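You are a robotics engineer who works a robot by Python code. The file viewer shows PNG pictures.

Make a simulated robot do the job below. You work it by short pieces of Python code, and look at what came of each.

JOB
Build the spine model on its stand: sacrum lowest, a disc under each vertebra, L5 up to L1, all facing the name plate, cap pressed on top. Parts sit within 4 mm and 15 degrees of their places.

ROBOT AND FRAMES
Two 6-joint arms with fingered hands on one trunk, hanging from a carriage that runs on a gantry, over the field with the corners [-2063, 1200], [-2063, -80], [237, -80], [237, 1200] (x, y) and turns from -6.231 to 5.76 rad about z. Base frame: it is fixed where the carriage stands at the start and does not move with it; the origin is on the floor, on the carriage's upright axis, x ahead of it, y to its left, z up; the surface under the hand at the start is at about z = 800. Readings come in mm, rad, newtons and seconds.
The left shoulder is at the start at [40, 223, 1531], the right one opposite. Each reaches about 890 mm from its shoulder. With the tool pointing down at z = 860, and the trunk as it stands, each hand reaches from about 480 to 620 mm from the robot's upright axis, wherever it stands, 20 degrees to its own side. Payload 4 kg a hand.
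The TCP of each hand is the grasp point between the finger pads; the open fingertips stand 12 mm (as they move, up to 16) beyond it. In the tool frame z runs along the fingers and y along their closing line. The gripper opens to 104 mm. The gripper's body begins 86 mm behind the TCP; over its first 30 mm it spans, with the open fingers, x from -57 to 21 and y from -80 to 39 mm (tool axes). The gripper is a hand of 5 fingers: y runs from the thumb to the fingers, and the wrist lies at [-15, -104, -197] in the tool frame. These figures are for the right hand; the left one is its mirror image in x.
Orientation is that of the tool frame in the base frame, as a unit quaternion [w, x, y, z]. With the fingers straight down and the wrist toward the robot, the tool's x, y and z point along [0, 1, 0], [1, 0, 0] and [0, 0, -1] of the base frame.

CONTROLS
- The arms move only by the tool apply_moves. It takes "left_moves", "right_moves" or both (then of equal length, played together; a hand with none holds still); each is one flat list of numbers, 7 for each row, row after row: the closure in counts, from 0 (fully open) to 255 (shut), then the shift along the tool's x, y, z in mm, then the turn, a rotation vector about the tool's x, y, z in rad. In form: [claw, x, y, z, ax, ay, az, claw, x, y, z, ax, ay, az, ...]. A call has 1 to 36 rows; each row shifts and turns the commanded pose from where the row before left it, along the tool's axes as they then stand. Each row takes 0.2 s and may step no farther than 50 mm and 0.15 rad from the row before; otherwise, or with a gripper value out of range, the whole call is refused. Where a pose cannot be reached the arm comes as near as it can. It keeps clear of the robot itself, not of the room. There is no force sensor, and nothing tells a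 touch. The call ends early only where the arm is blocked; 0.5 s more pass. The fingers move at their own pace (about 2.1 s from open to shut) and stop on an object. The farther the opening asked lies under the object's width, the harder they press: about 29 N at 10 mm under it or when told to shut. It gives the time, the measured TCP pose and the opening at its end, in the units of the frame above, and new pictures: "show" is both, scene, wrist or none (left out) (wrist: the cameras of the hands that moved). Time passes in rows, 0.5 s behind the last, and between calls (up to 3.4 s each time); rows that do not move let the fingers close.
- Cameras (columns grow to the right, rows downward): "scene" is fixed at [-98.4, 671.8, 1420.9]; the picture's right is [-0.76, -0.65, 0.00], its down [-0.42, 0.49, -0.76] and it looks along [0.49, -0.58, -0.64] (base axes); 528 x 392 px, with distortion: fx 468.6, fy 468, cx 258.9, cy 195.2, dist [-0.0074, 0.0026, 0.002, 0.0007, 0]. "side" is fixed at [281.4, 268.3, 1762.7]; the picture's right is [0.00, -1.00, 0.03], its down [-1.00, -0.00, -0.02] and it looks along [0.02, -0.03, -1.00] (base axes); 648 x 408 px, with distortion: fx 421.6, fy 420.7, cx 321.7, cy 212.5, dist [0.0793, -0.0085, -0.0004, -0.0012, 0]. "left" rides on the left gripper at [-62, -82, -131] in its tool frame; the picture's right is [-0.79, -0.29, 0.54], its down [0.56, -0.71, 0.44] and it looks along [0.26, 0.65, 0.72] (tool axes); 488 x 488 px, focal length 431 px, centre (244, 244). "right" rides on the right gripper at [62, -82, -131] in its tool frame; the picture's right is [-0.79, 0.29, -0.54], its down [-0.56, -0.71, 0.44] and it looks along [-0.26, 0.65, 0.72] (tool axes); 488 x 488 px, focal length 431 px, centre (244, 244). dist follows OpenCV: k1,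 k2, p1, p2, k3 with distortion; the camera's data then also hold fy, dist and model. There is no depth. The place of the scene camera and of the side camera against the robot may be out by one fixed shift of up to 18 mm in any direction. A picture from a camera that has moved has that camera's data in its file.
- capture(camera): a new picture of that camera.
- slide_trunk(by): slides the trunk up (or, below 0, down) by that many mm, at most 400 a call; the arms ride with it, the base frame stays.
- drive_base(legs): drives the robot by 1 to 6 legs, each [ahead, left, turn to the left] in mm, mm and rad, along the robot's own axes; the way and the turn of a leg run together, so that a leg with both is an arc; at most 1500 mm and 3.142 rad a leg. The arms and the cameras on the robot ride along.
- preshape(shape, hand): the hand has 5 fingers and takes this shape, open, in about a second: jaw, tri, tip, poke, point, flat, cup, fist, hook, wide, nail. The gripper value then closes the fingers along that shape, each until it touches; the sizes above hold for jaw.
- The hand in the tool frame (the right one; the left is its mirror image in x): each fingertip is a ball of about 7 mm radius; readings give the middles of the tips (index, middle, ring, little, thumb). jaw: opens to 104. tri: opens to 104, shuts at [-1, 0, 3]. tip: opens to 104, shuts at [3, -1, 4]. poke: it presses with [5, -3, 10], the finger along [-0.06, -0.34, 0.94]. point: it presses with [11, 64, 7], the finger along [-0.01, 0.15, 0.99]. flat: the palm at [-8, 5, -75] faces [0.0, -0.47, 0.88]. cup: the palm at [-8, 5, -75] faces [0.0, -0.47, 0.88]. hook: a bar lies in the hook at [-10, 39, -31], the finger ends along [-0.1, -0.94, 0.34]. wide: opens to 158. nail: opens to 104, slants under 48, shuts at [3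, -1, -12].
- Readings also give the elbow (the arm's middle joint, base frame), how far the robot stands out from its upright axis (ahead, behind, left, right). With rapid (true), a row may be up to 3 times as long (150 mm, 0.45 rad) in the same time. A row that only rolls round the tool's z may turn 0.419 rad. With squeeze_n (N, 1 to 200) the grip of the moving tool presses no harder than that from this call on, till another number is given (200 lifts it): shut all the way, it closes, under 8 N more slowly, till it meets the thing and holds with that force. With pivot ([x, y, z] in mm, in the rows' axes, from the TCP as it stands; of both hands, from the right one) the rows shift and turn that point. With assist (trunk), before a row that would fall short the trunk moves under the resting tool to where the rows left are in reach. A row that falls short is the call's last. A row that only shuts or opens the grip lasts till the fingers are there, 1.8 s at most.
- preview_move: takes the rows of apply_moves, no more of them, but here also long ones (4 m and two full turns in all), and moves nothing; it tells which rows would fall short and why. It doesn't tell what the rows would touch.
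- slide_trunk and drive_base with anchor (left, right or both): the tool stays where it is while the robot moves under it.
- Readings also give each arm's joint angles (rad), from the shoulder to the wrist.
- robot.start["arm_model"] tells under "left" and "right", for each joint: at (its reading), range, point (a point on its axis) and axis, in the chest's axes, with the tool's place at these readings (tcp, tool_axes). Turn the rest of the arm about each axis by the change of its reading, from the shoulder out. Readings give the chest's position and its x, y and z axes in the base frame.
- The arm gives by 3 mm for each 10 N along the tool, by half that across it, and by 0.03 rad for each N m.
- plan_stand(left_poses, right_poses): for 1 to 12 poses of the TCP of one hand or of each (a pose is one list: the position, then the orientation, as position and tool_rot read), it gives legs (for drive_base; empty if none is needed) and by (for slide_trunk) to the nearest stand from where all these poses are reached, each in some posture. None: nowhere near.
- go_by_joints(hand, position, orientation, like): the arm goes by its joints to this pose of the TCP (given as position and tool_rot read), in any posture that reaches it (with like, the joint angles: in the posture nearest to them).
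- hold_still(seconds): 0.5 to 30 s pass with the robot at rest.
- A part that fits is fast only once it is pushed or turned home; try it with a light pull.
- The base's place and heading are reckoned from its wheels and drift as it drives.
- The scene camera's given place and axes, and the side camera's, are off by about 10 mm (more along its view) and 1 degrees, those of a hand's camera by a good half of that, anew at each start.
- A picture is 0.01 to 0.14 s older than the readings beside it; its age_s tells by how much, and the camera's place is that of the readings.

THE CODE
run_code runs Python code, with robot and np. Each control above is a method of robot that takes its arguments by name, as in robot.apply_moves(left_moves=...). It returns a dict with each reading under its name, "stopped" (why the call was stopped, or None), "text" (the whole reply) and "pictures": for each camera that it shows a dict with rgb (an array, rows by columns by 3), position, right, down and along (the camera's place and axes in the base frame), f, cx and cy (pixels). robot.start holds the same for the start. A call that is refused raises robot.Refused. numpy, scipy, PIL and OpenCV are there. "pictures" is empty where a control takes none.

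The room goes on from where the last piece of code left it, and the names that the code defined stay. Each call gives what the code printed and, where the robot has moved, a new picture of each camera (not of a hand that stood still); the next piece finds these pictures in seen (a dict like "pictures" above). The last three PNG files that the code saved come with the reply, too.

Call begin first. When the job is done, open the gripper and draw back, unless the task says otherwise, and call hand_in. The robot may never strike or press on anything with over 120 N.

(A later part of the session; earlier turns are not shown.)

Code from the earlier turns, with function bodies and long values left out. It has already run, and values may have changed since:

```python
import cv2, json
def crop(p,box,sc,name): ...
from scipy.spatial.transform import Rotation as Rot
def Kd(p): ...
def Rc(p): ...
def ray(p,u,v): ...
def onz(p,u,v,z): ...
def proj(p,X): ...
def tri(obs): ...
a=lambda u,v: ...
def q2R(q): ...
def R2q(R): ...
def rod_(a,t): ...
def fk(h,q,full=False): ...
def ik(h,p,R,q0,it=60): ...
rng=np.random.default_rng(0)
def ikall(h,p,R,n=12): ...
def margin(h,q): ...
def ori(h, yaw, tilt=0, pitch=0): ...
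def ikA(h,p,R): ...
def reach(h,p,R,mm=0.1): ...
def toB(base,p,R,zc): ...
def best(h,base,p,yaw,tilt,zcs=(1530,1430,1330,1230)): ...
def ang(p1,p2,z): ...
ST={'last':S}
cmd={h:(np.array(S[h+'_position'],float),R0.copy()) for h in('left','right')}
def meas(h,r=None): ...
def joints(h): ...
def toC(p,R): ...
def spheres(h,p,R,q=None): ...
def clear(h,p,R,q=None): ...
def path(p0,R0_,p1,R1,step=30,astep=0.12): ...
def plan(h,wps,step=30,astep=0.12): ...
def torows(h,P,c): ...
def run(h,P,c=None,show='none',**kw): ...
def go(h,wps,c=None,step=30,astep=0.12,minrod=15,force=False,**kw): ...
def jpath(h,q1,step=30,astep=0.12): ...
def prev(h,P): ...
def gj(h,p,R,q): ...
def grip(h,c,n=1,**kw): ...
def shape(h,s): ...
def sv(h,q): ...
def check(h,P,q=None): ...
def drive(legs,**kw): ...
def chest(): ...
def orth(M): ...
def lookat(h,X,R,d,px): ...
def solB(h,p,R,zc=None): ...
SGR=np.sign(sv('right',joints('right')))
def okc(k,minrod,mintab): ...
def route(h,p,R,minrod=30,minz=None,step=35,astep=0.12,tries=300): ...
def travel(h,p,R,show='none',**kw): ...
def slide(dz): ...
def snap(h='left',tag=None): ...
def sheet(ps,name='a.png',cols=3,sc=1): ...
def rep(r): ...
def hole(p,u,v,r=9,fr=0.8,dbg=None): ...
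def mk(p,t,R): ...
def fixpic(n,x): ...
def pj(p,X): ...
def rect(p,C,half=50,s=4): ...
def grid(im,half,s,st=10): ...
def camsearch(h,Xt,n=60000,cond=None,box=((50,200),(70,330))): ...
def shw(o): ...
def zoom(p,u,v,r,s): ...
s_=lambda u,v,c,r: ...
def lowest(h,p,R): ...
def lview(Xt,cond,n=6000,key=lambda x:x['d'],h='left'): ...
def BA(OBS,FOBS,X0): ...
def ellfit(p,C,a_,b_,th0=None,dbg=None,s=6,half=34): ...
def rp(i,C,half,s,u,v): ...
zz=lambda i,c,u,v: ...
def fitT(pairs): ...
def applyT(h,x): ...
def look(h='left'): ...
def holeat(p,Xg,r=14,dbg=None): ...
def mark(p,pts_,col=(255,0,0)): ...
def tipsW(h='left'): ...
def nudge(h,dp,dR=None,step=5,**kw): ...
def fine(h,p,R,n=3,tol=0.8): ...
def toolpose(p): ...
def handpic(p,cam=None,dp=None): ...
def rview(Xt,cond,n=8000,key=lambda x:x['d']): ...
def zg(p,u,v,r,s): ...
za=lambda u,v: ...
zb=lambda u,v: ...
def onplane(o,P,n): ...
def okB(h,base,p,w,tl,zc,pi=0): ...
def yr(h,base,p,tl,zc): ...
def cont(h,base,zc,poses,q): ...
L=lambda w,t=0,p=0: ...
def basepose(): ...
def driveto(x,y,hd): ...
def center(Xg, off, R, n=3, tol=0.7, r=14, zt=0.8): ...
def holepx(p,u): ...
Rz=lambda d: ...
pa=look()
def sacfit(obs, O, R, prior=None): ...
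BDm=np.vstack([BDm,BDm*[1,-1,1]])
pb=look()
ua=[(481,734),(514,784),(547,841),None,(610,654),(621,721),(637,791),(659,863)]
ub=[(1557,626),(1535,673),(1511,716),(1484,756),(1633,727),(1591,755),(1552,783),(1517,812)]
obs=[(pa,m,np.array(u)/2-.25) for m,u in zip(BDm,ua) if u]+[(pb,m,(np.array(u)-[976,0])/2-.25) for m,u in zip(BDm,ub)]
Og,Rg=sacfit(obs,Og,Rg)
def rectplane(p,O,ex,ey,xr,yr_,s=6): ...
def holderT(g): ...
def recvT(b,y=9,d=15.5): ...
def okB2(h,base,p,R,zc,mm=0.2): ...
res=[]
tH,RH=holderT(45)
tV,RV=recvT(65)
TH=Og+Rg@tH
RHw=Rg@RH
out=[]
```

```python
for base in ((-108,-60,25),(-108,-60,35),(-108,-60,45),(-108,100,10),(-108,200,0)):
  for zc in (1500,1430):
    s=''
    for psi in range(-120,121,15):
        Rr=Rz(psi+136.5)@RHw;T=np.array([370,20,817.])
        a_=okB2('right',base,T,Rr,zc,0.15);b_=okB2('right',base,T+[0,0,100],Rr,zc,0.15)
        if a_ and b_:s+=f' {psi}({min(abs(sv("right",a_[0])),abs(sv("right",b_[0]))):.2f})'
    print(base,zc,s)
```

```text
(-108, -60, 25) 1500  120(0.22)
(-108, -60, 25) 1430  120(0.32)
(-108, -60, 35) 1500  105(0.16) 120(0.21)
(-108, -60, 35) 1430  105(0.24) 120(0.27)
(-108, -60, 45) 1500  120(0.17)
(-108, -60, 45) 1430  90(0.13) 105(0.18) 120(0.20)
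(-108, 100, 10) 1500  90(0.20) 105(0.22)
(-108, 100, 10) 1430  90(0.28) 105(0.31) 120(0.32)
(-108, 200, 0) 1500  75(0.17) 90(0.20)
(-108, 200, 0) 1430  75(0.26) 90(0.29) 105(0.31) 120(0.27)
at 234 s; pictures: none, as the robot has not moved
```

```python
Ra=np.stack([-Rg[:,1],Rg[:,2],np.cross(-Rg[:,1],Rg[:,2])],1);Ta=Og+Rg@[0,0,-40]-Ra@[0,0,3.5]+[0,0,0.7]
psi0=np.degrees(np.arctan2(Rg[1,2],Rg[0,2]));print(psi0,Ta)
for psi in (105,95):
    T2=np.array([375,45,818.])
    wp=[(Ta+[0,0,50],Ra),(Ta,Ra),(Ta+[0,0,25],Ra),((385,0,845),Rz(80)@Ra),((385,20,850),Rz(160)@Ra),(T2+[0,0,32],Rz(psi-psi0)@Ra),(T2,Rz(psi-psi0)@Ra),(T2+[0,0,60],Rz(psi-psi0)@Ra)]
    print(psi,check('left',plan('left',wp,15,0.08)))
for base in ((-108,-60,35),(-108,0,25),(-108,50,20),(-108,100,10),(-60,100,15)):
  for zc in (1470,1430,1400):
    print(base,zc,[[(round(float(margin('right',q)),2),round(float(sv('right',q)),2),q[1].round(2)) for q in okB2('right',base,np.array([375,45,z]),Rz(psi+136.5)@RHw,zc,0.1)] for psi in (95,105) for z in (817,920)])
```

```text
-136.51696288414664 [355.72548597  -3.40430373 818.60203865]
105 {'err': 0.1869, 'margin': 0.0, 'rod': 38, 'fing': 122, 'tab': 81, 'dq': 0.17, 'sv': 0.172, 'q': array([-0.22,  0.21,  1.73, -0.13, -2.01,  2.67])}
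95 {'err': 0.0741, 'margin': 0.0, 'rod': 38, 'fing': 122, 'tab': 81, 'dq': 0.17, 'sv': 0.172, 'q': array([-0.26,  0.17,  1.74, -0.28, -2.01,  2.49])}
(-108, -60, 35) 1470 [[], [], [(0.4, -0.2, np.float64(-0.0))], [(0.35, -0.32, np.float64(-0.06))]]
(-108, -60, 35) 1430 [[], [], [(0.38, -0.25, np.float64(-0.03))], [(0.33, -0.36, np.float64(-0.08))]]
(-108, -60, 35) 1400 [[], [], [(0.36, -0.28, np.float64(-0.04))], []]
(-108, 0, 25) 1470 [[(0.33, -0.2, np.float64(-0.07))], [], [(0.41, -0.23, np.float64(0.01))], [(0.36, -0.34, np.float64(-0.04))]]
(-108, 0, 25) 1430 [[], [], [(0.39, -0.28, np.float64(-0.01))], [(0.35, -0.36, np.float64(-0.06))]]
(-108, 0, 25) 1400 [[], [], [(0.38, -0.31, np.float64(-0.03))], [(0.33, -0.36, np.float64(-0.07))]]
(-108, 50, 20) 1470 [[(0.39, -0.22, np.float64(-0.01))], [(0.33, -0.33, np.float64(-0.07))], [(0.46, -0.24, np.float64(0.05))], [(0.43, -0.33, np.float64(0.03))]]
(-108, 50, 20) 1430 [[(0.36, -0.26, np.float64(-0.04))], [], [(0.45, -0.28, np.float64(0.04))], [(0.43, -0.35, np.float64(0.03))]]
(-108, 50, 20) 1400 [[(0.35, -0.3, np.float64(-0.05))], [], [(0.44, -0.31, np.float64(0.04))], [(0.42, -0.35, np.float64(0.02))]]
(-108, 100, 10) 1470 [[(0.38, -0.25, np.float64(-0.02))], [(0.33, -0.35, np.float64(-0.07))], [(0.44, -0.27, np.float64(0.04))], [(0.42, -0.36, np.float64(0.01))]]
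(-108, 100, 10) 1430 [[(0.36, -0.29, np.float64(-0.04))], [], [(0.43, -0.31, np.float64(0.03))], [(0.41, -0.37, np.float64(0.01))]]
(-108, 100, 10) 1400 [[(0.35, -0.32, np.float64(-0.05))], [], [(0.42, -0.34, np.float64(0.02))], [(0.4, -0.37, np.float64(0.0))]]
(-60, 100, 15) 1470 [[(0.42, -0.23, np.float64(0.02))], [(0.37, -0.33, np.float64(-0.03))], [(0.48, -0.26, np.float64(0.08))], [(0.47, -0.33, np.float64(0.07))]]
(-60, 100, 15) 1430 [[(0.4, -0.27, np.float64(-0.0))], [(0.35, -0.34, np.float64(-0.05))], [(0.48, -0.29, np.float64(0.08))], [(0.47, -0.34, np.float64(0.07))]]
(-60, 100, 15) 1400 [[(0.38, -0.3, np.float64(-0.02))], [(0.34, -0.34, np.float64(-0.06))], [(0.48, -0.31, np.float64(0.07))], [(0.39, -0.33, np.float64(0.07))]]
at 234 s; pictures: none, as the robot has not moved
```

```python
nudge('left',(0,0,20),step=10)
driveto(-108,-60,-38)
for psi in (105,98):
    T2=np.array([375,45,818.])
    wp=[((340,30,900),L(-80)),(Ta+[0,0,50],Ra),(Ta,Ra),(Ta+[0,0,25],Ra),((385,0,845),Rz(80)@Ra),((385,20,850),Rz(160)@Ra),(T2+[0,0,32],Rz(psi-psi0)@Ra),(T2,Rz(psi-psi0)@Ra),(T2+[0,0,60],Rz(psi-psi0)@Ra)]
    print(psi,check('left',plan('left',wp,15,0.08)))
```

```text
left at [338.1  11.  920.1] err [-1.9  1.   0.1] [ 4.  1. -2.] open 100.9 t 234.8
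[-107.0, -59.5, -0.657] [-107.9, -59.7, 1430.8] None
[-107.9  -59.7  -37.7]
105 {'err': 0.0373, 'margin': 0.0, 'rod': 38, 'fing': 122, 'tab': 81, 'dq': 0.18, 'sv': 0.173, 'q': array([ 0.06,  0.02,  1.43, -0.48, -2.01,  2.4 ])}
98 {'err': 0.0, 'margin': 0.03, 'rod': 38, 'fing': 122, 'tab': 81, 'dq': 0.18, 'sv': 0.173, 'q': array([ 0.03,  0.  ,  1.46, -0.55, -1.97,  2.29])}
at 237 s; pictures: scene, right, left, side
```

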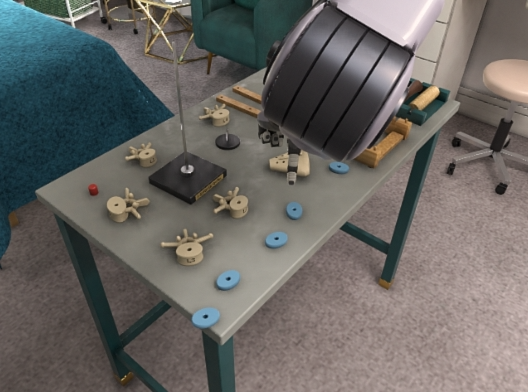

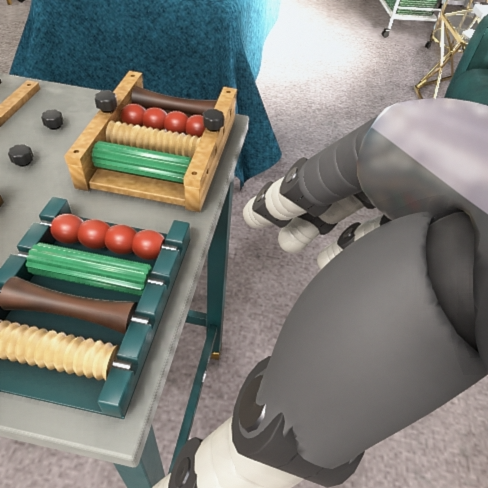

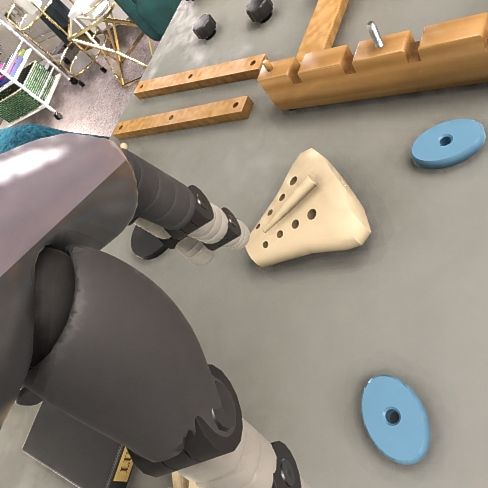

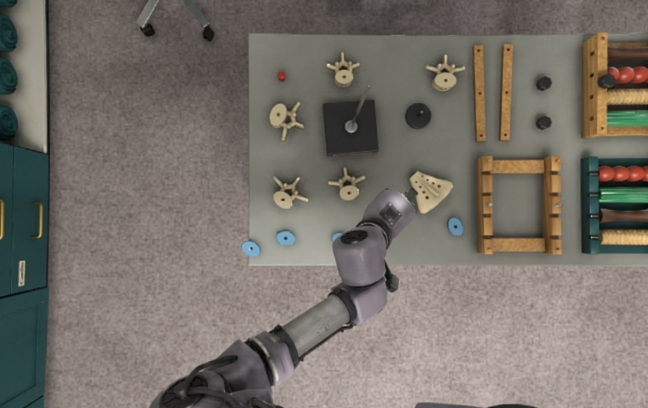

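```python
def sacsee(ps,O,R,model=BDm,idx=range(8),r=9,prior=None,dbg=None,off=None):
    obs=[]
    for p in ps:
        for j in idx:
            u=pj(p,O+R@model[j])+(off if off is not None else 0)
            x=hole(p,*u,r=r);x=hole(p,*x,r=r,dbg=dbg);obs.append((p,model[j],np.array(x)))
    return sacfit(obs,O,R,prior)
go('left',[((340,30,900),L(-80)),(Ta+[0,0,45],Ra)],step=20,astep=0.1)
p=look();dbg=[]
Og,Rg=sacsee([p],Og,Rg,idx=[0,1,2,4,5,6,7],r=12,prior=np.array([3,3,.4,.01,.01,.03]),dbg=dbg);print(Og)
Ra=np.stack([-Rg[:,1],Rg[:,2],np.cross(-Rg[:,1],Rg[:,2])],1);Ta=Og+Rg@[0,0,-40]-Ra@[0,0,3.5]+[0,0,0.7]
print(toolpose(p)[0]-Ta)
nudge('left',Ta-toolpose(p)[0]+[0,0,12],step=8);p=look();print(toolpose(p)[0]-Ta)
nudge('left',Ta-toolpose(p)[0],step=5);p1=look();print(toolpose(p1)[0]-Ta)
r=grip('left',255,n=2,squeeze_n=6);r=grip('left',255,n=2,squeeze_n=10);print(r['left_fingertips'])
nudge('left',(0,0,10),step=3);p2=look()
sheet([mark(q,[Og+Rg@m for m in BDm]) for q in (p,p1,p2)],sc=1.3)
```

```text
left at [354.5  -4.4 864.5] err [-1.2 -1.   0.9] [-2.  3. -2.] open 100.9 t 240.2
  fit res 0.24 sd [0.218 0.384 0.366 0.008 0.008 0.004]
[326.40880259 -30.65486515 817.52886826]
[-0.67383927 -1.03473692 45.59603097]
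left at [355.3  -1.6 829.9] err [-1.1  0.8 -0.1] [-6.  2.  3.] open 100.9 t 241.7
[ 0.12323777  1.44307187 11.2627705 ]
left at [355.5  -4.5 818. ] err [-0.8 -0.7 -0.7] [-4.  2.  3.] open 100.9 t 242.8
[ 0.56225077 -1.07984254  0.03174251]
left at [355.3  -4.4 817.9] err [-1.  -0.6 -0.8] [-4.  2.  3.] open 91.3 t 243.9
left at [355.4  -4.5 818. ] err [-0.9 -0.7 -0.7] [-6.  2.  3.] open 88.8 t 244.8
[[-10.0, 51.6, 5.0], [10.1, 46.1, 4.3], [26.6, -6.6, -60.2], [41.9, -8.9, -66.1], [-0.3, -50.3, 3.7]]
left at [354.7  -2.1 829.7] err [-1.6  1.7  1. ] [-4.  2.  1.] open 90.6 t 245.9
at 246 s; pictures: scene, left, side, a.png
```

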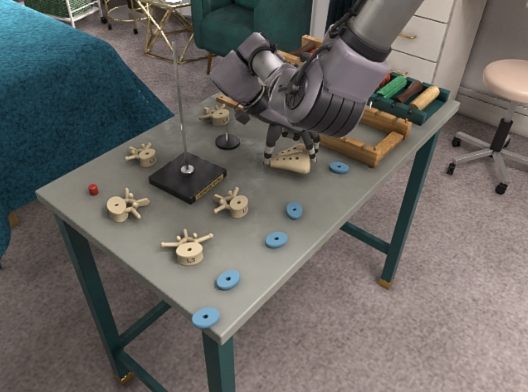

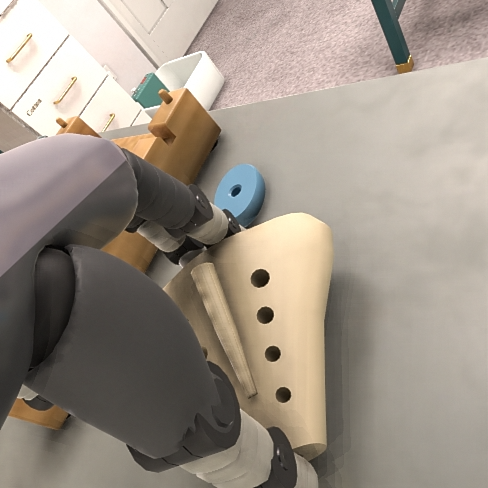

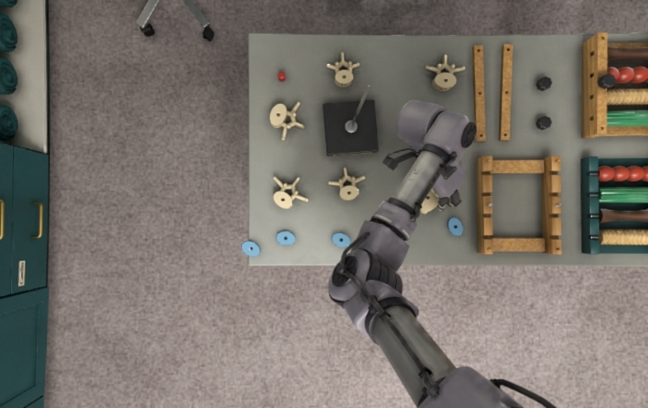

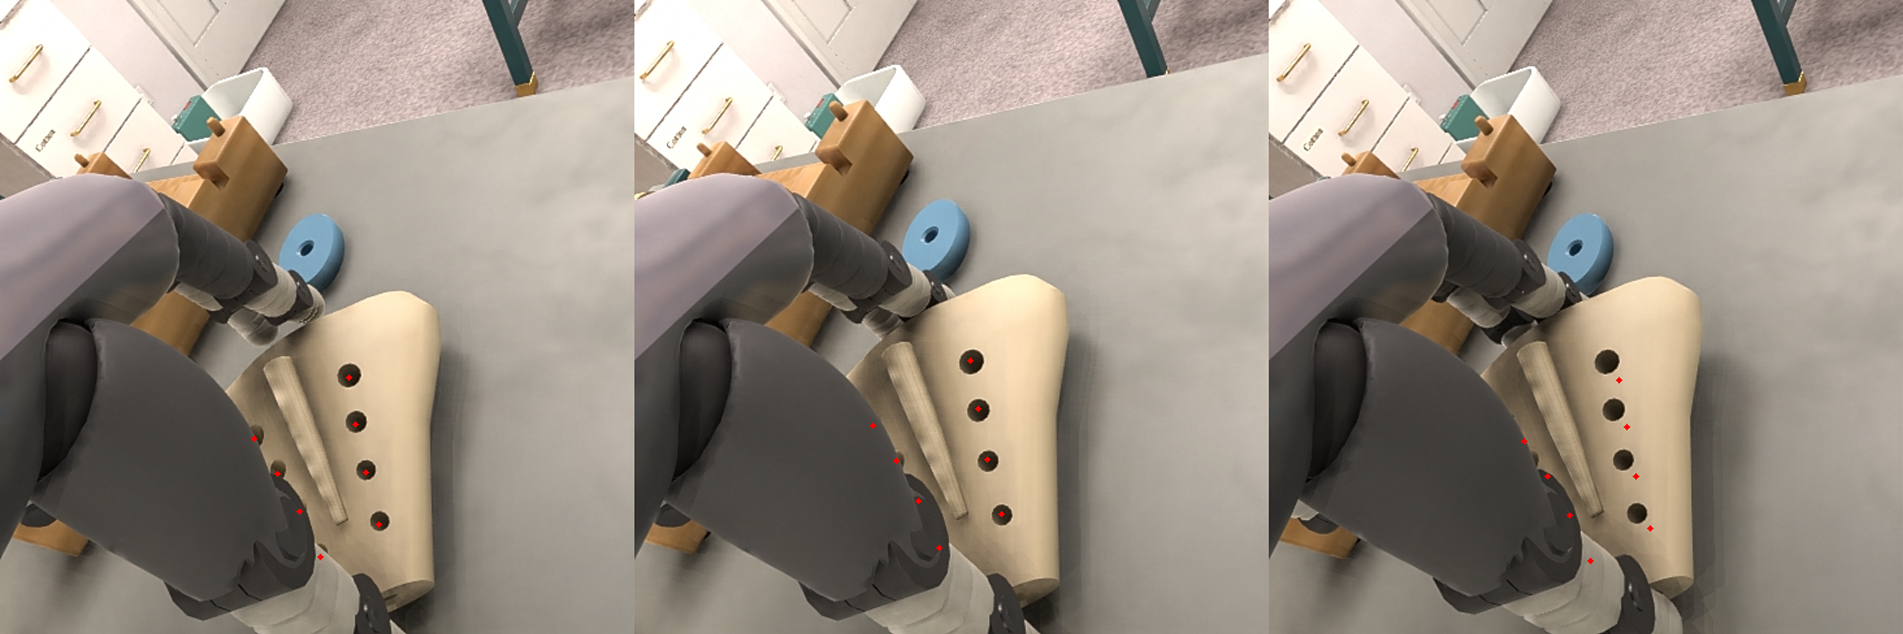

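```python
p0_,R_=cmd['left'];psi0=np.degrees(np.arctan2(Rg[1,2],Rg[0,2]));dps=92-psi0
wp=[((370,10,830),Rz(dps/3)@R_),((375,20,830),Rz(2*dps/3)@R_),((375,40,830),Rz(dps)@R_)]
P=plan('left',wp,10,0.09);print(len(P),check('left',P),prev('left',P))
run('left',P);print(ST['last']['left_fingertips']);p3=look()
nudge('left',(0,0,-12),step=3);grip('left',0,n=2);nudge('left',(0,0,45),step=8);pa=look()
t0,Rt0=toolpose(p1);t1,Rt1=toolpose(pa);Rg2=Rt1@Rt0.T@Rg;Og2=t1-[0,0,45]+Rt1@Rt0.T@(Og-t0)
sheet([p3,mark(pa,[Og2+Rg2@m for m in BDm])],sc=1.8)
```

```text
45 {'err': 0.0, 'margin': 0.22, 'rod': 38, 'fing': 126, 'tab': 92, 'dq': 0.14, 'sv': 0.295, 'q': array([ 0.03, -0.02,  1.3 , -0.59, -1.78,  2.29])} every row is in reach
left at [373.9  39.2 830.3] err [-1.1 -0.8  0.3] [-8. -1.  3.] open 84.6 t 255.8
[[-10.0, 46.8, 5.7], [9.6, 43.8, 3.7], [27.1, -4.2, -66.2], [43.0, -6.7, -69.7], [0.3, -50.1, 3.3]]
left at [374.9  39.7 818.9] err [-0.1 -0.3  0.9] [-0. -0.  1.] open 83.8 t 256.9
left at [375.6  40.2 818. ] err [0.6 0.2 0. ] [-6. -0. -1.] open 98.3 t 258.7
left at [373.8  41.6 862.1] err [-1.2  1.6 -0.9] [-6. -0. -1.] open 98.3 t 260.3
at 260 s; pictures: scene, left, side, a.png
```

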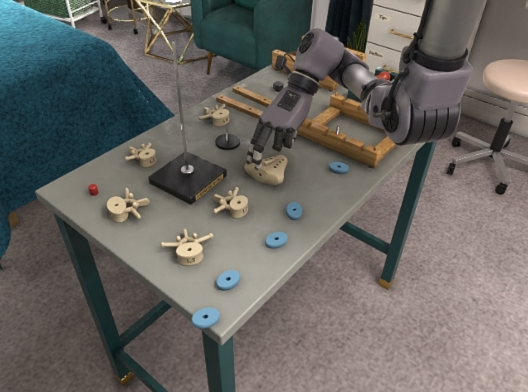

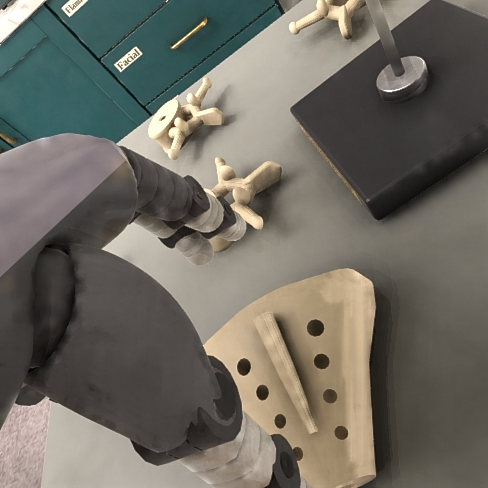

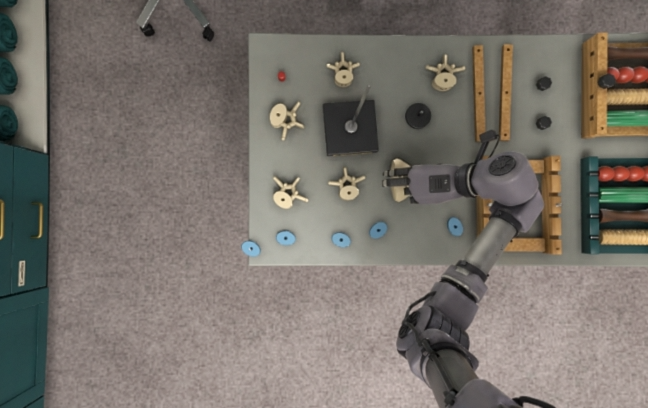

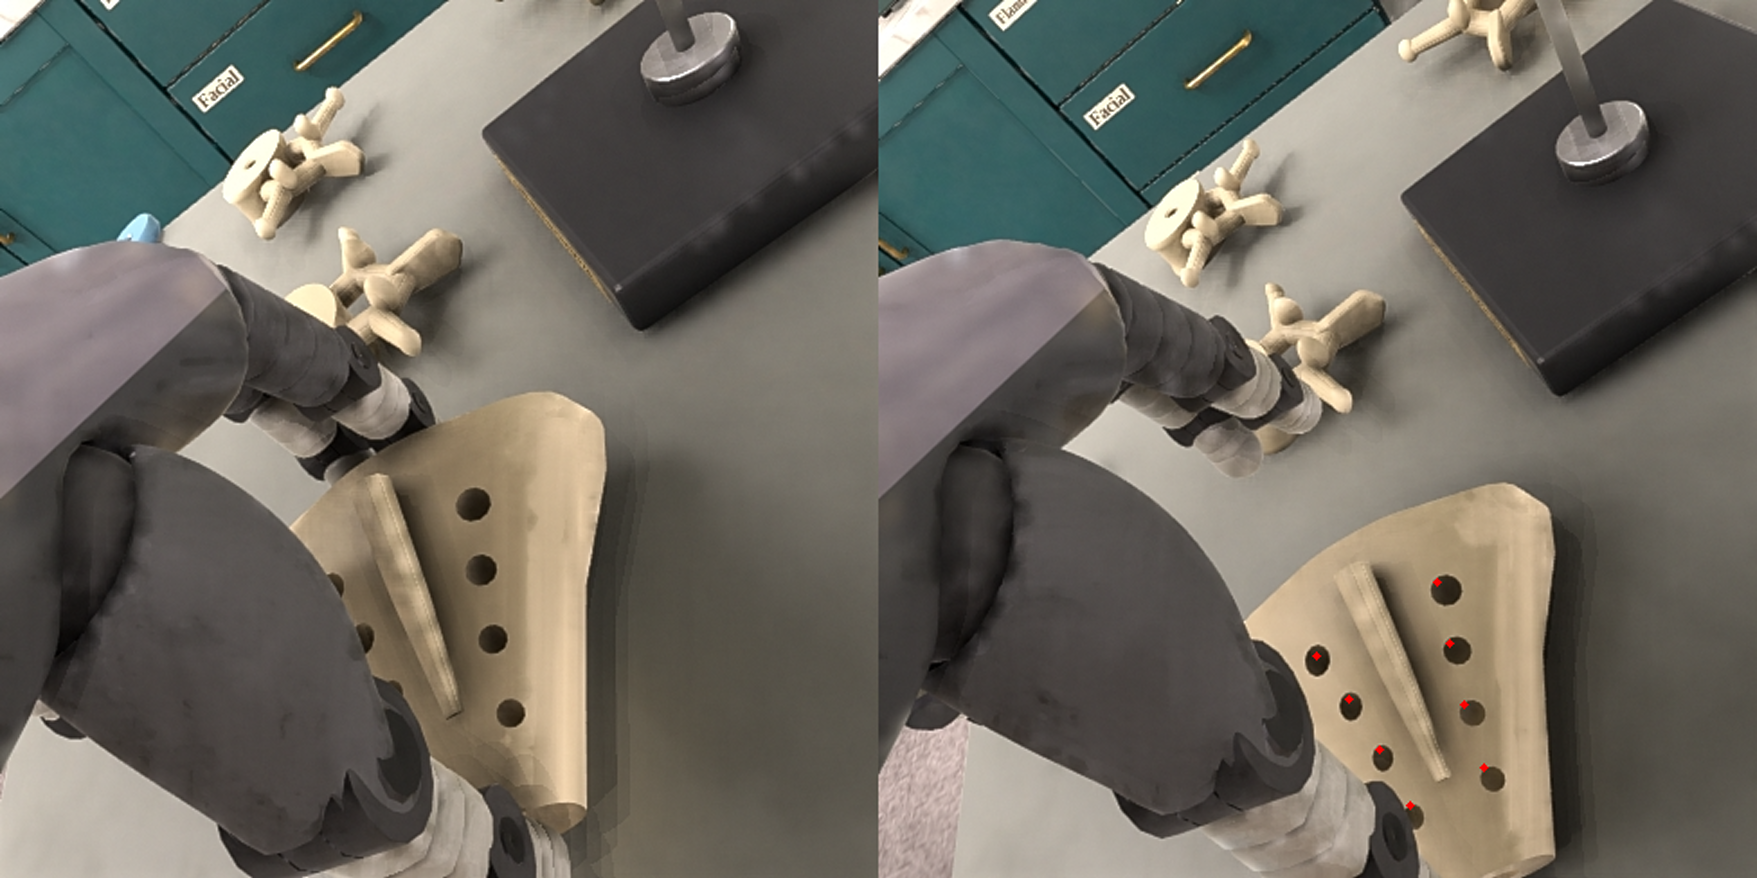

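```python
go('left',[((380,20,900),L(40))],step=20,astep=0.1);pb=look()
Og,Rg=sacsee([pa],Og2,Rg2,idx=[0,1,2,4,5,6,7],r=12,prior=np.array([3,3,.6,.01,.03,.03]));print(Og,Rg.round(3))
sheet([mark(pb,[Og+Rg@m for m in BDm])],sc=1.5)
slide(1531-chest()[0][2])
def relpose(p,w,tl,h='left'):
    bx,by,hd=basepose();return Rz(hd)@np.array(p,float)+[bx,by,0],ori(h,w+hd,tl)
travel('left',*relpose((490,420,1210),40,15),minrod=40)
driveto(-108,110,10)
```

```text
left at [380.2  22.1 899.9] err [ 0.2  2.1 -0.1] [-2.  1.  5.] open 98.3 t 262.8
  fit res 0.24 sd [0.5   0.361 0.617 0.009 0.014 0.005]
[373.39109912  78.50101169 816.60852139] [[ 0.044  0.998 -0.036]
 [-0.071  0.039  0.997]
 [ 0.996 -0.041  0.073]]
trunk [-108.0, -58.9, 1530.6] [-0.7  1.8 -0.7] None
left at [ 535.   -24.  1206.9] err [-1.5  1.9 -3.1] [-1.  2.  3.] open 98.3 t 266.6
[-108.1, 112.0, 0.174] [-107.0, 110.0, 1529.9] None
[-107.   110.    10.1]
at 270 s; pictures: scene, right, left, side, a.png
```

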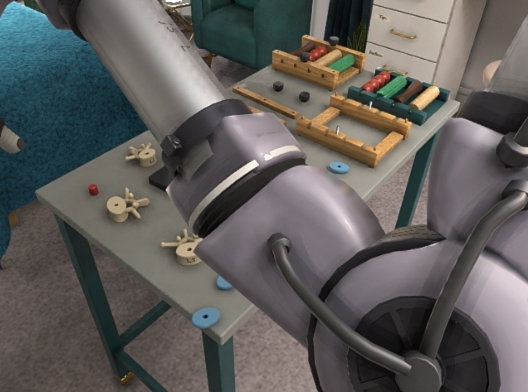

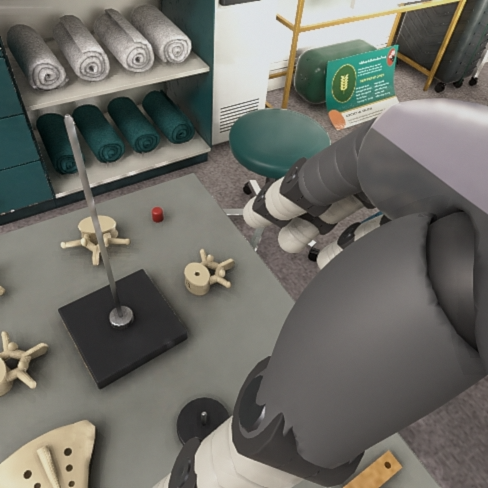

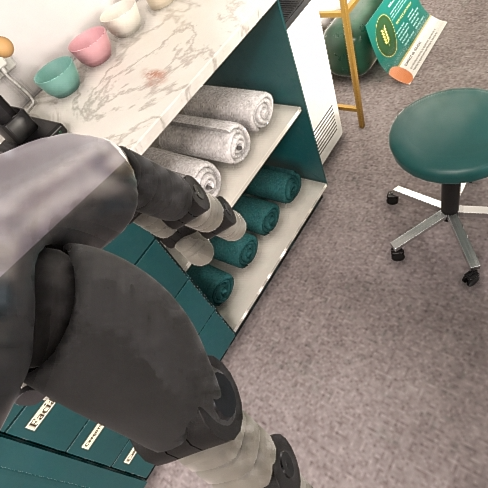

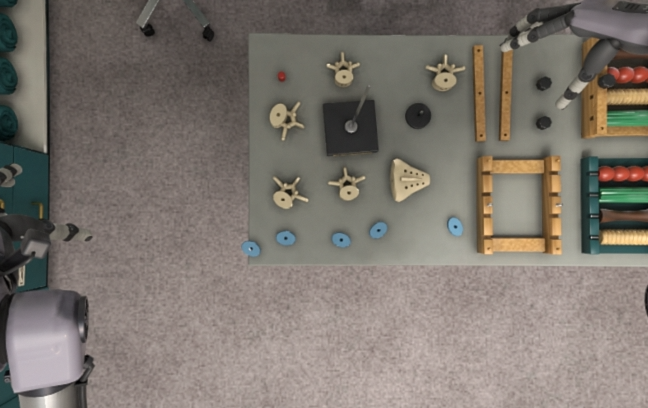

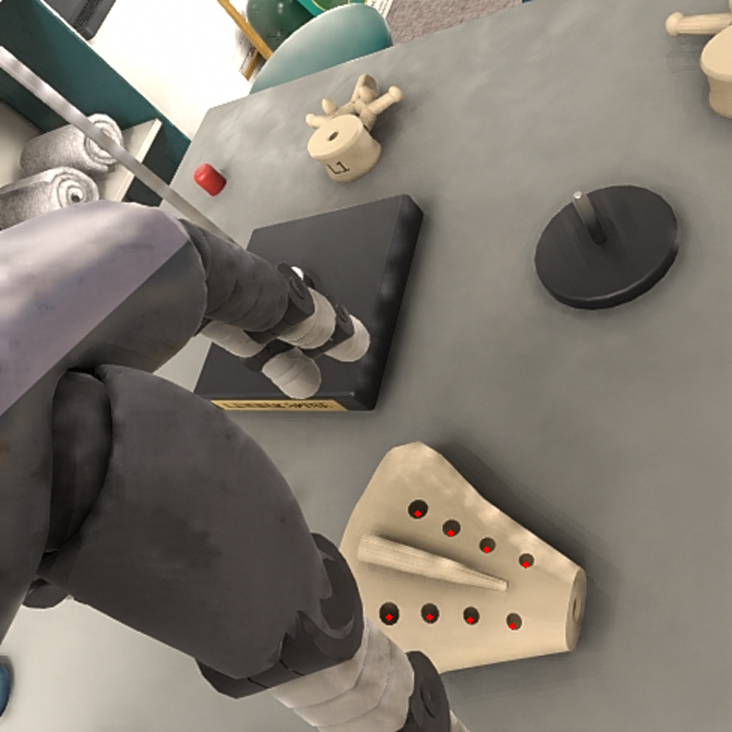

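```python
Og,Rg=sacsee([pa,pb],Og,Rg,idx=[0,1,2,4,5,6,7],r=12);print(Og,Rg.round(3))
shape('right','tri')
slide(1450-chest()[0][2])
tH,RH=holderT(42)
def holdpose(Og,Rg):
    tipP=Og+Rg@[0,0,-85];dR=Rot.from_rotvec(Rg[:,1]*np.radians(1.5)).as_matrix()
    return tipP+dR@(Og+Rg@tH-tipP)+[0,0,0.8],dR@Rg@RH
TH,RHw=holdpose(Og,Rg);print(TH,[(TH+RHw@t).round(1) for t in ([11,58,4],[-10,58,4],[0,-59,2],[62,-82,-131])])
P=route('right',TH+[0,0,70],RHw,minrod=60);print(check('right',P),prev('right',P))
run('right',P);p=look('right')
sheet([mark(p,[Og+Rg@m for m in BDm])],sc=2)
```

```text
fit res 0.8400000000000001 sd [0.323 0.22  0.548 0.012 0.012 0.005]
[374.85095635  76.81950701 818.42257678] [[ 0.026  0.999 -0.034]
 [-0.047  0.035  0.998]
 [ 0.999 -0.025  0.048]]
trunk [-105.9, 109.1, 1452.6] [-0.4  1.4  0.1] None
[373.97290527  36.04651916 821.08255445] [array([366.3,  94.4, 815.2]), array([382.3,  93.9, 828.9]), array([377.2, -22.6, 815.2]), array([244.6, -54.4, 874. ])]
{'err': 0.0, 'margin': 0.36, 'rod': 162, 'fing': 129, 'tab': 120, 'dq': 0.17, 'sv': 0.369, 'q': array([-0.15, -0.04,  1.75,  0.74, -0.94, -1.91])} every row is in reach
right at [375.4  35.  892.3] err [ 1.4 -1.   1.2] [ 2. -3.  4.] open 103.2 t 275.9
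at 276 s; pictures: scene, right, left, side, a.png
```

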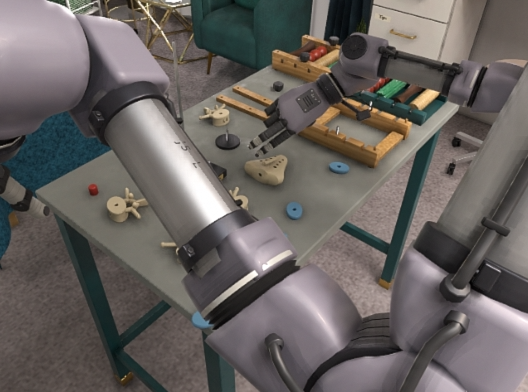

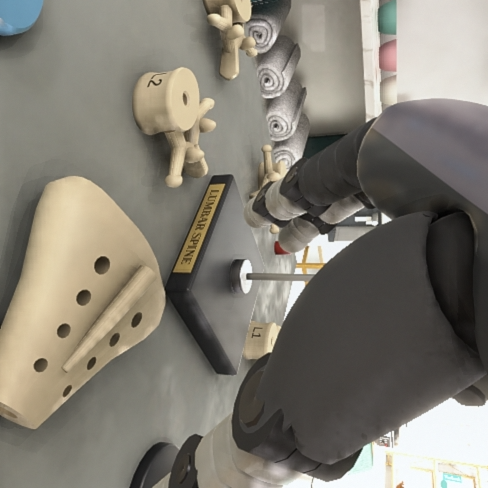

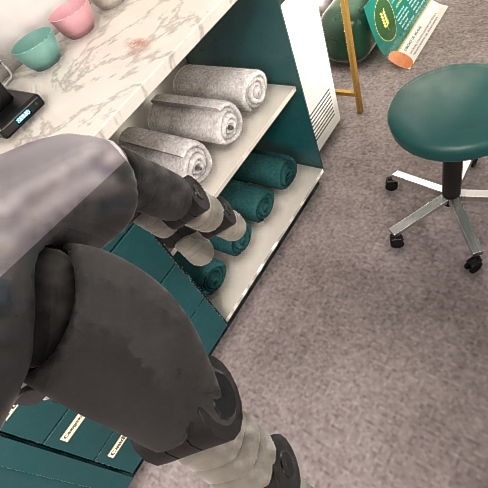

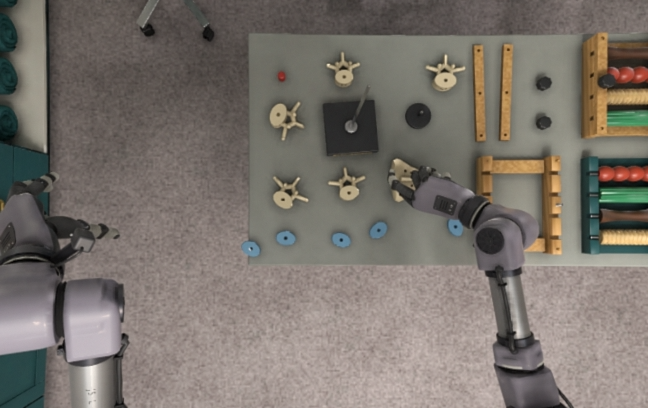

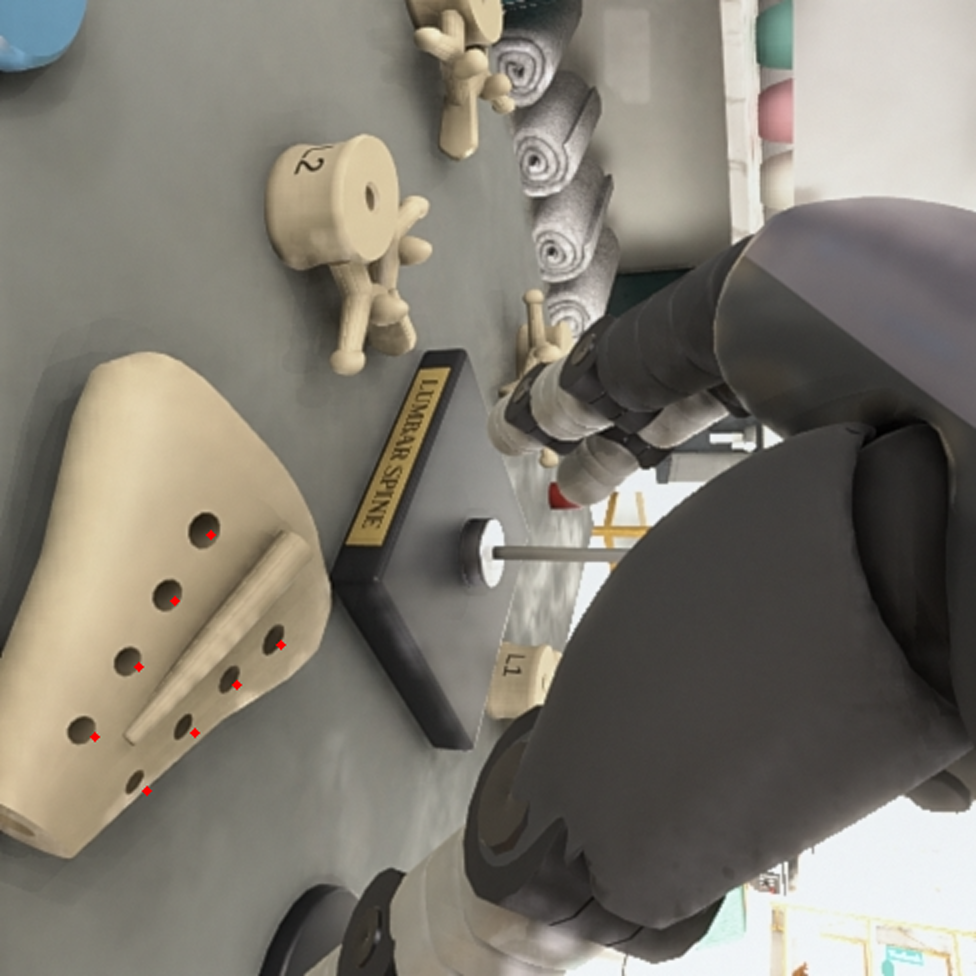

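```python
def lying(O,psi,roll=-0.03):
    z=np.array([np.cos(np.radians(psi)),np.sin(np.radians(psi)),0.083]);z/=np.linalg.norm(z);y=np.cross(z,[0,0,1]);y/=np.linalg.norm(y);y[2]=roll;y-=z*(y@z);y/=np.linalg.norm(y)
    return np.array([O[0],O[1],817.5]),np.stack([np.cross(y,z),y,z],1)
Og,Rg=lying(Og,92)
Og,Rg=sacsee([p],Og,Rg,r=11,prior=np.array([3,3,.5,.005,.03,.03]));print(Og,Rg.round(3))
TH,RHw=holdpose(Og,Rg)
go('right',[(TH+[0,0,20],RHw)],step=10);p=look('right');print(toolpose(p)[0]-TH)
Og,Rg=sacsee([p],Og,Rg,idx=range(4),r=12,prior=np.array([2,2,.5,.005,.01,.02]));print(Og)
TH,RHw=holdpose(Og,Rg)
nudge('right',TH-toolpose(p)[0],step=5);p1=look('right');print(toolpose(p1)[0]-TH,tipsW('right').round(1))
sheet([mark(q,[*[Og+Rg@m for m in BDm],Og+Rg@[0,0,-85]]) for q in (p,p1)],sc=2)
```

```text
fit res 0.32000000000000006 sd [0.443 0.251 0.341 0.004 0.006 0.004]
[373.53143519  77.87147756 817.5621809 ] [[ 0.041  0.998 -0.04 ]
 [-0.08   0.043  0.996]
 [ 0.996 -0.038  0.081]]
right at [373.8  37.5 839.6] err [0.8 0.4 0.7] [-3. -6. -4.] open 103.2 t 277.5
[ 0.5274515  -0.67021632 20.5351313 ]
  fit res 0.32000000000000006 sd [0.584 0.477 0.329 0.005 0.009 0.011]
[372.33831172  78.04375464 817.80749922]
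right at [373.1  37.  817.8] err [ 1.8 -0.9 -0.8] [ 2. -2. -1.] open 103.3 t 279.0
[ 0.13125373 -0.34089425 -1.68953072] [[364.9  95.7 815. ]
 [380.6  95.6 827.7]
 [357.7  23.5 875.6]
 [366.5  18.5 891. ]
 [376.4 -22.1 809.2]]
at 279 s; pictures: scene, right, side, a.png
```

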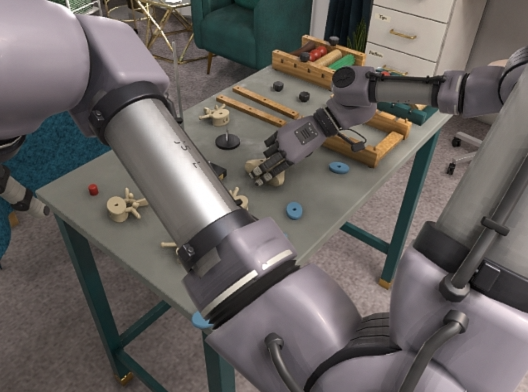

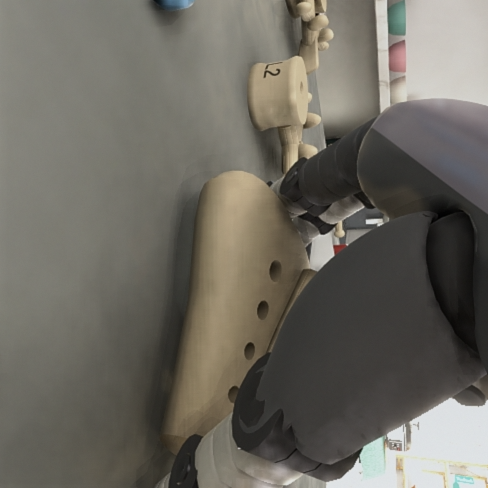

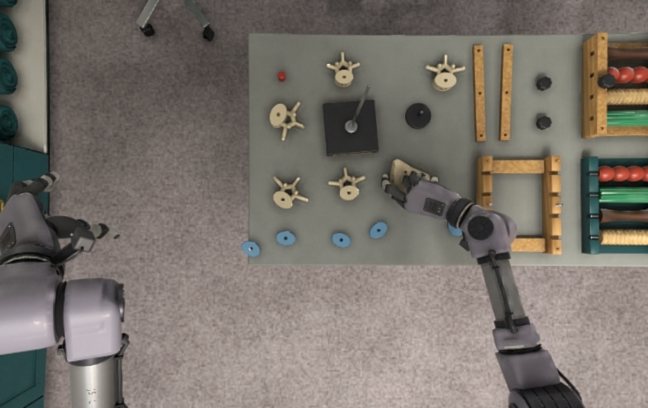

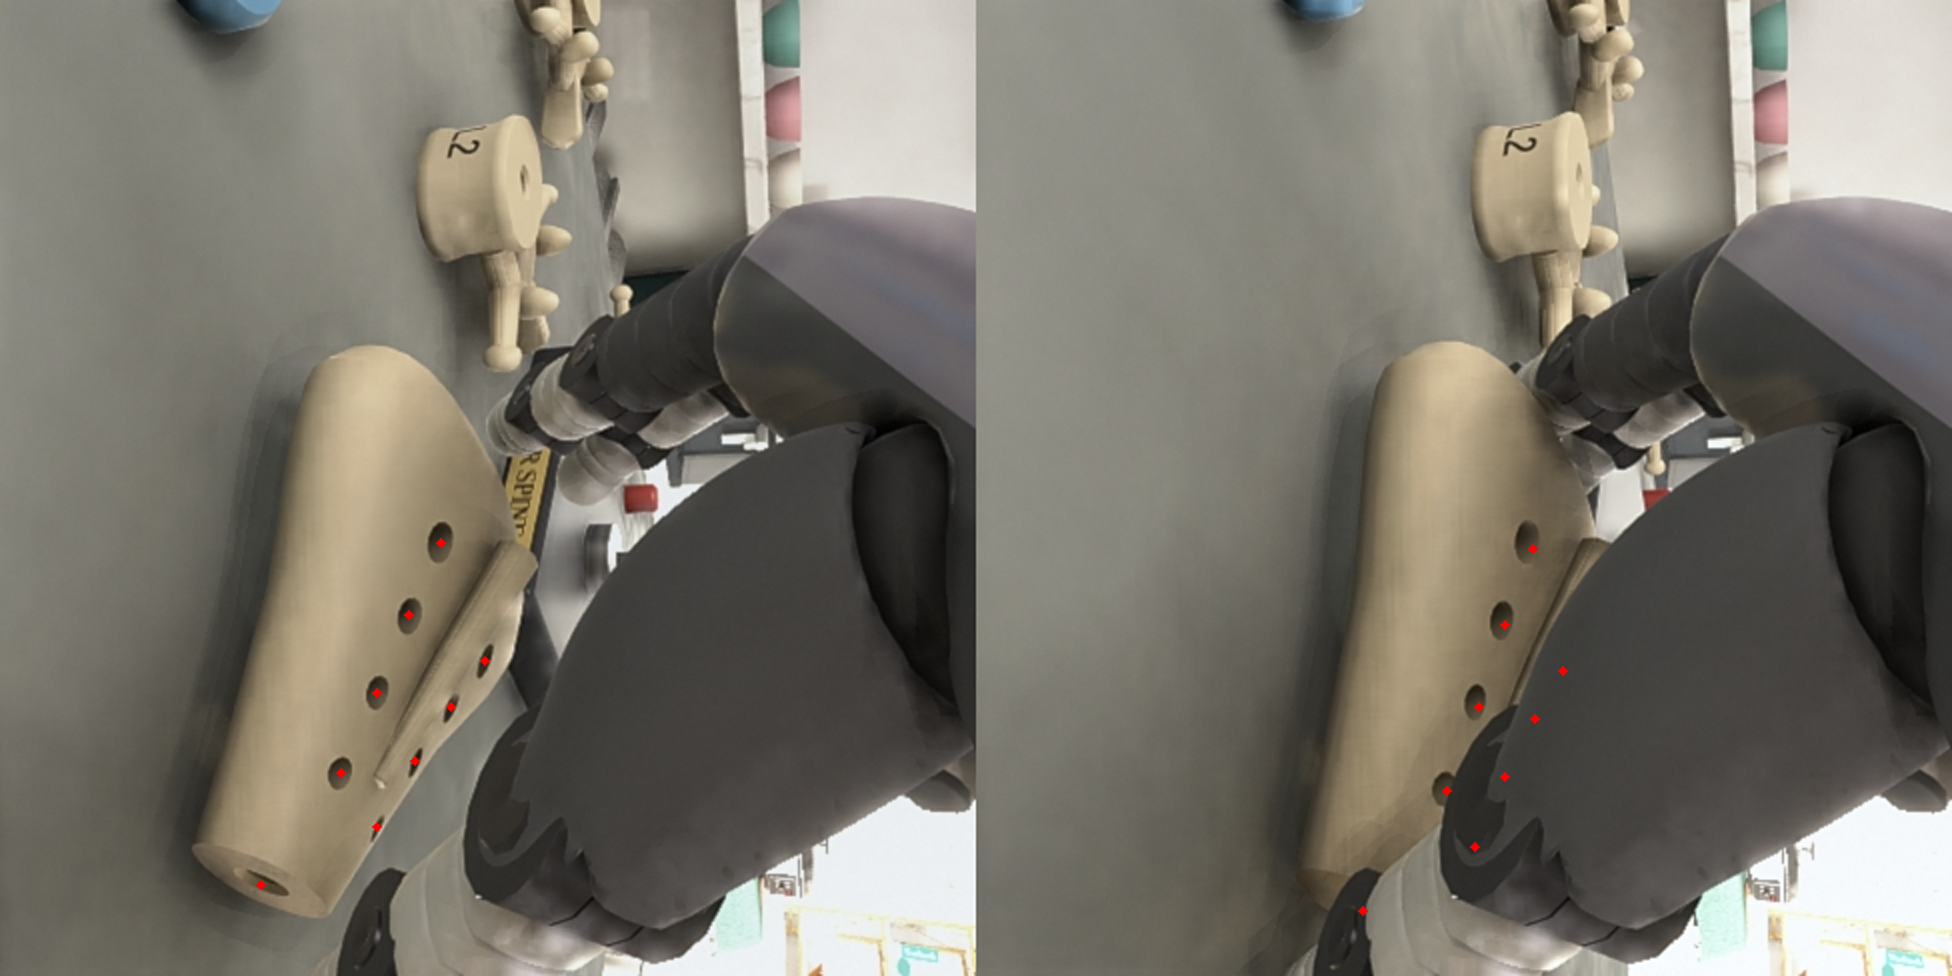

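```python
r=grip('right',255,n=2,squeeze_n=6);r=grip('right',255,n=4,squeeze_n=12);print(r['right_fingertips'])
p2=look('right')
nudge('right',(0,0,10),step=3);p3=look('right')
ST['last']=robot.hold_still(seconds=3);p4=look('right');print(ST['last']['right_fingertips'])
sheet([zoom(q,240,300,150,2.2) for q in (p1,p2,p4)])
```

```text
right at [373.1  36.8 818.1] err [ 1.8 -1.1 -0.5] [-1. -2.  2.] open 91.8 t 280.1
right at [373.   37.  817.9] err [ 1.7 -0.9 -0.7] [-2. -2. -1.] open 89.7 t 281.3
[[10.6, 49.7, 6.0], [-10.6, 42.9, 3.7], [-27.1, -7.2, -63.3], [-42.5, -8.9, -66.8], [-1.5, -53.8, 3.3]]
right at [372.9  38.5 829. ] err [1.6 0.6 0.4] [-2. -4. -1.] open 90.2 t 282.5
[[10.4, 50.9, 5.4], [-9.9, 43.7, 4.4], [-27.9, -4.0, -65.1], [-43.8, -6.7, -71.5], [-1.3, -55.1, 3.4]]
at 286 s; pictures: scene, right, side, a.png
```

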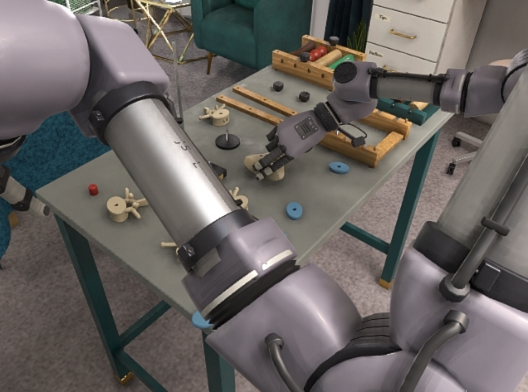

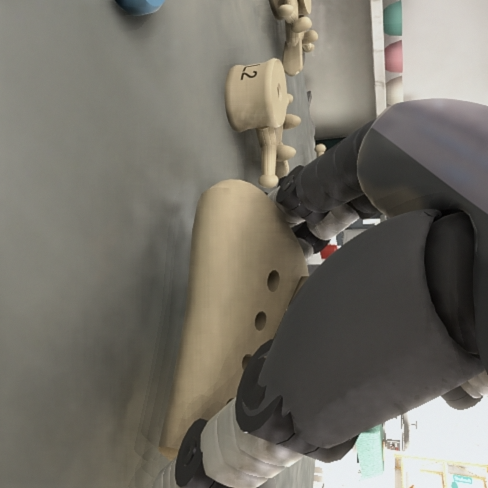

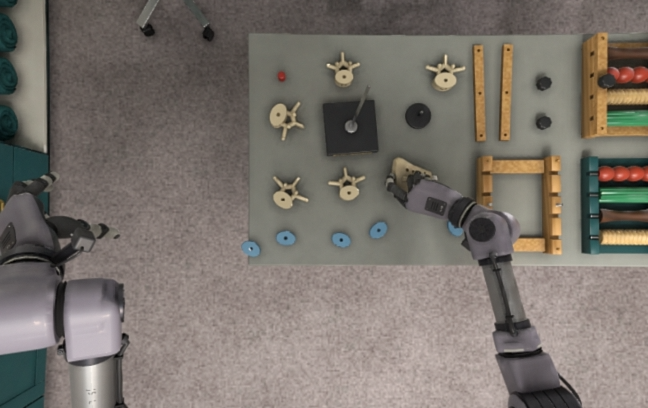

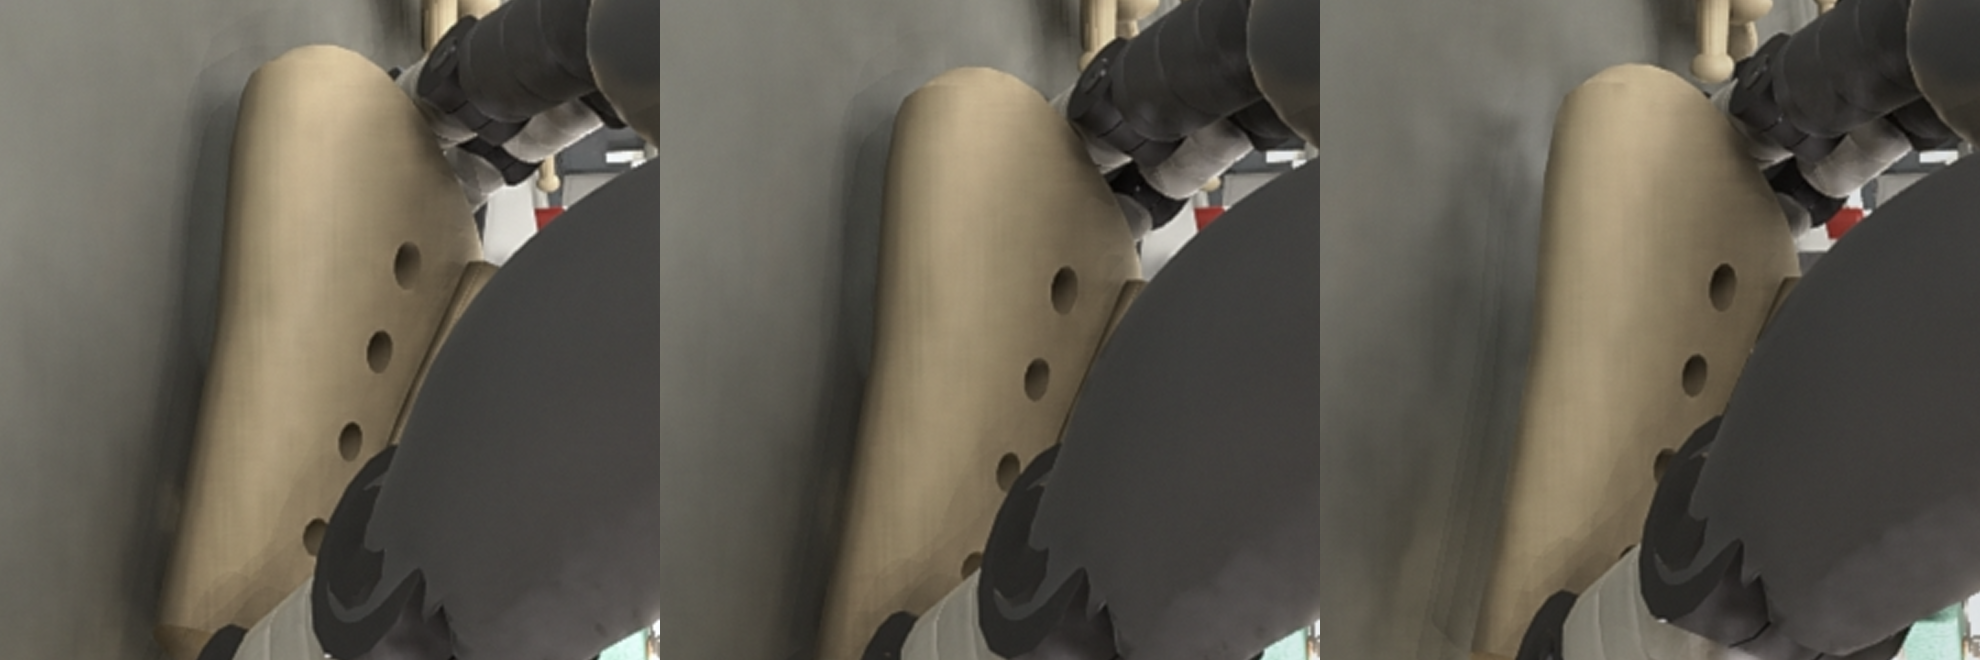

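```python
def dots(p,us,r=12): return np.array([hole(p,*hole(p,*u,r=r),r=r) for u in us])
us=[(273,281),(260,320)]
print(dots(p3,us).ravel().round(1),dots(p4,us).ravel().round(1))
ST['verb']=False
for k in range(3):
    p0_,R_=cmd['right']
    run('right',plan('right',[(p0_+[0,0,12],R_),(p0_,R_),(p0_+[10,0,0],R_),(p0_+[0,-10,0],R_),(p0_,R_)],12))
    q=look('right');print(dots(q,us).ravel().round(1),ST['last']['right_fingertips'])
ST['verb']=True
```

```text
[273.3 279.1 260.9 319.6] [272.6 279.7 260.1 320.2]
[272.6 279.4 260.1 320.1] [[10.4, 50.9, 5.4], [-9.9, 43.7, 4.4], [-27.9, -4.0, -65.1], [-43.8, -6.7, -71.5], [-1.3, -55.1, 3.4]]
[272.7 279.7 260.1 320. ] [[10.4, 50.9, 5.4], [-9.9, 43.7, 4.4], [-27.9, -4.0, -65.1], [-43.8, -6.7, -71.5], [-1.3, -55.1, 3.4]]
[272.7 279.8 260.1 320. ] [[10.4, 50.9, 5.4], [-9.9, 43.7, 4.4], [-27.9, -4.0, -65.1], [-43.8, -6.7, -71.5], [-1.3, -55.1, 3.4]]
at 290 s; pictures: scene, side
```

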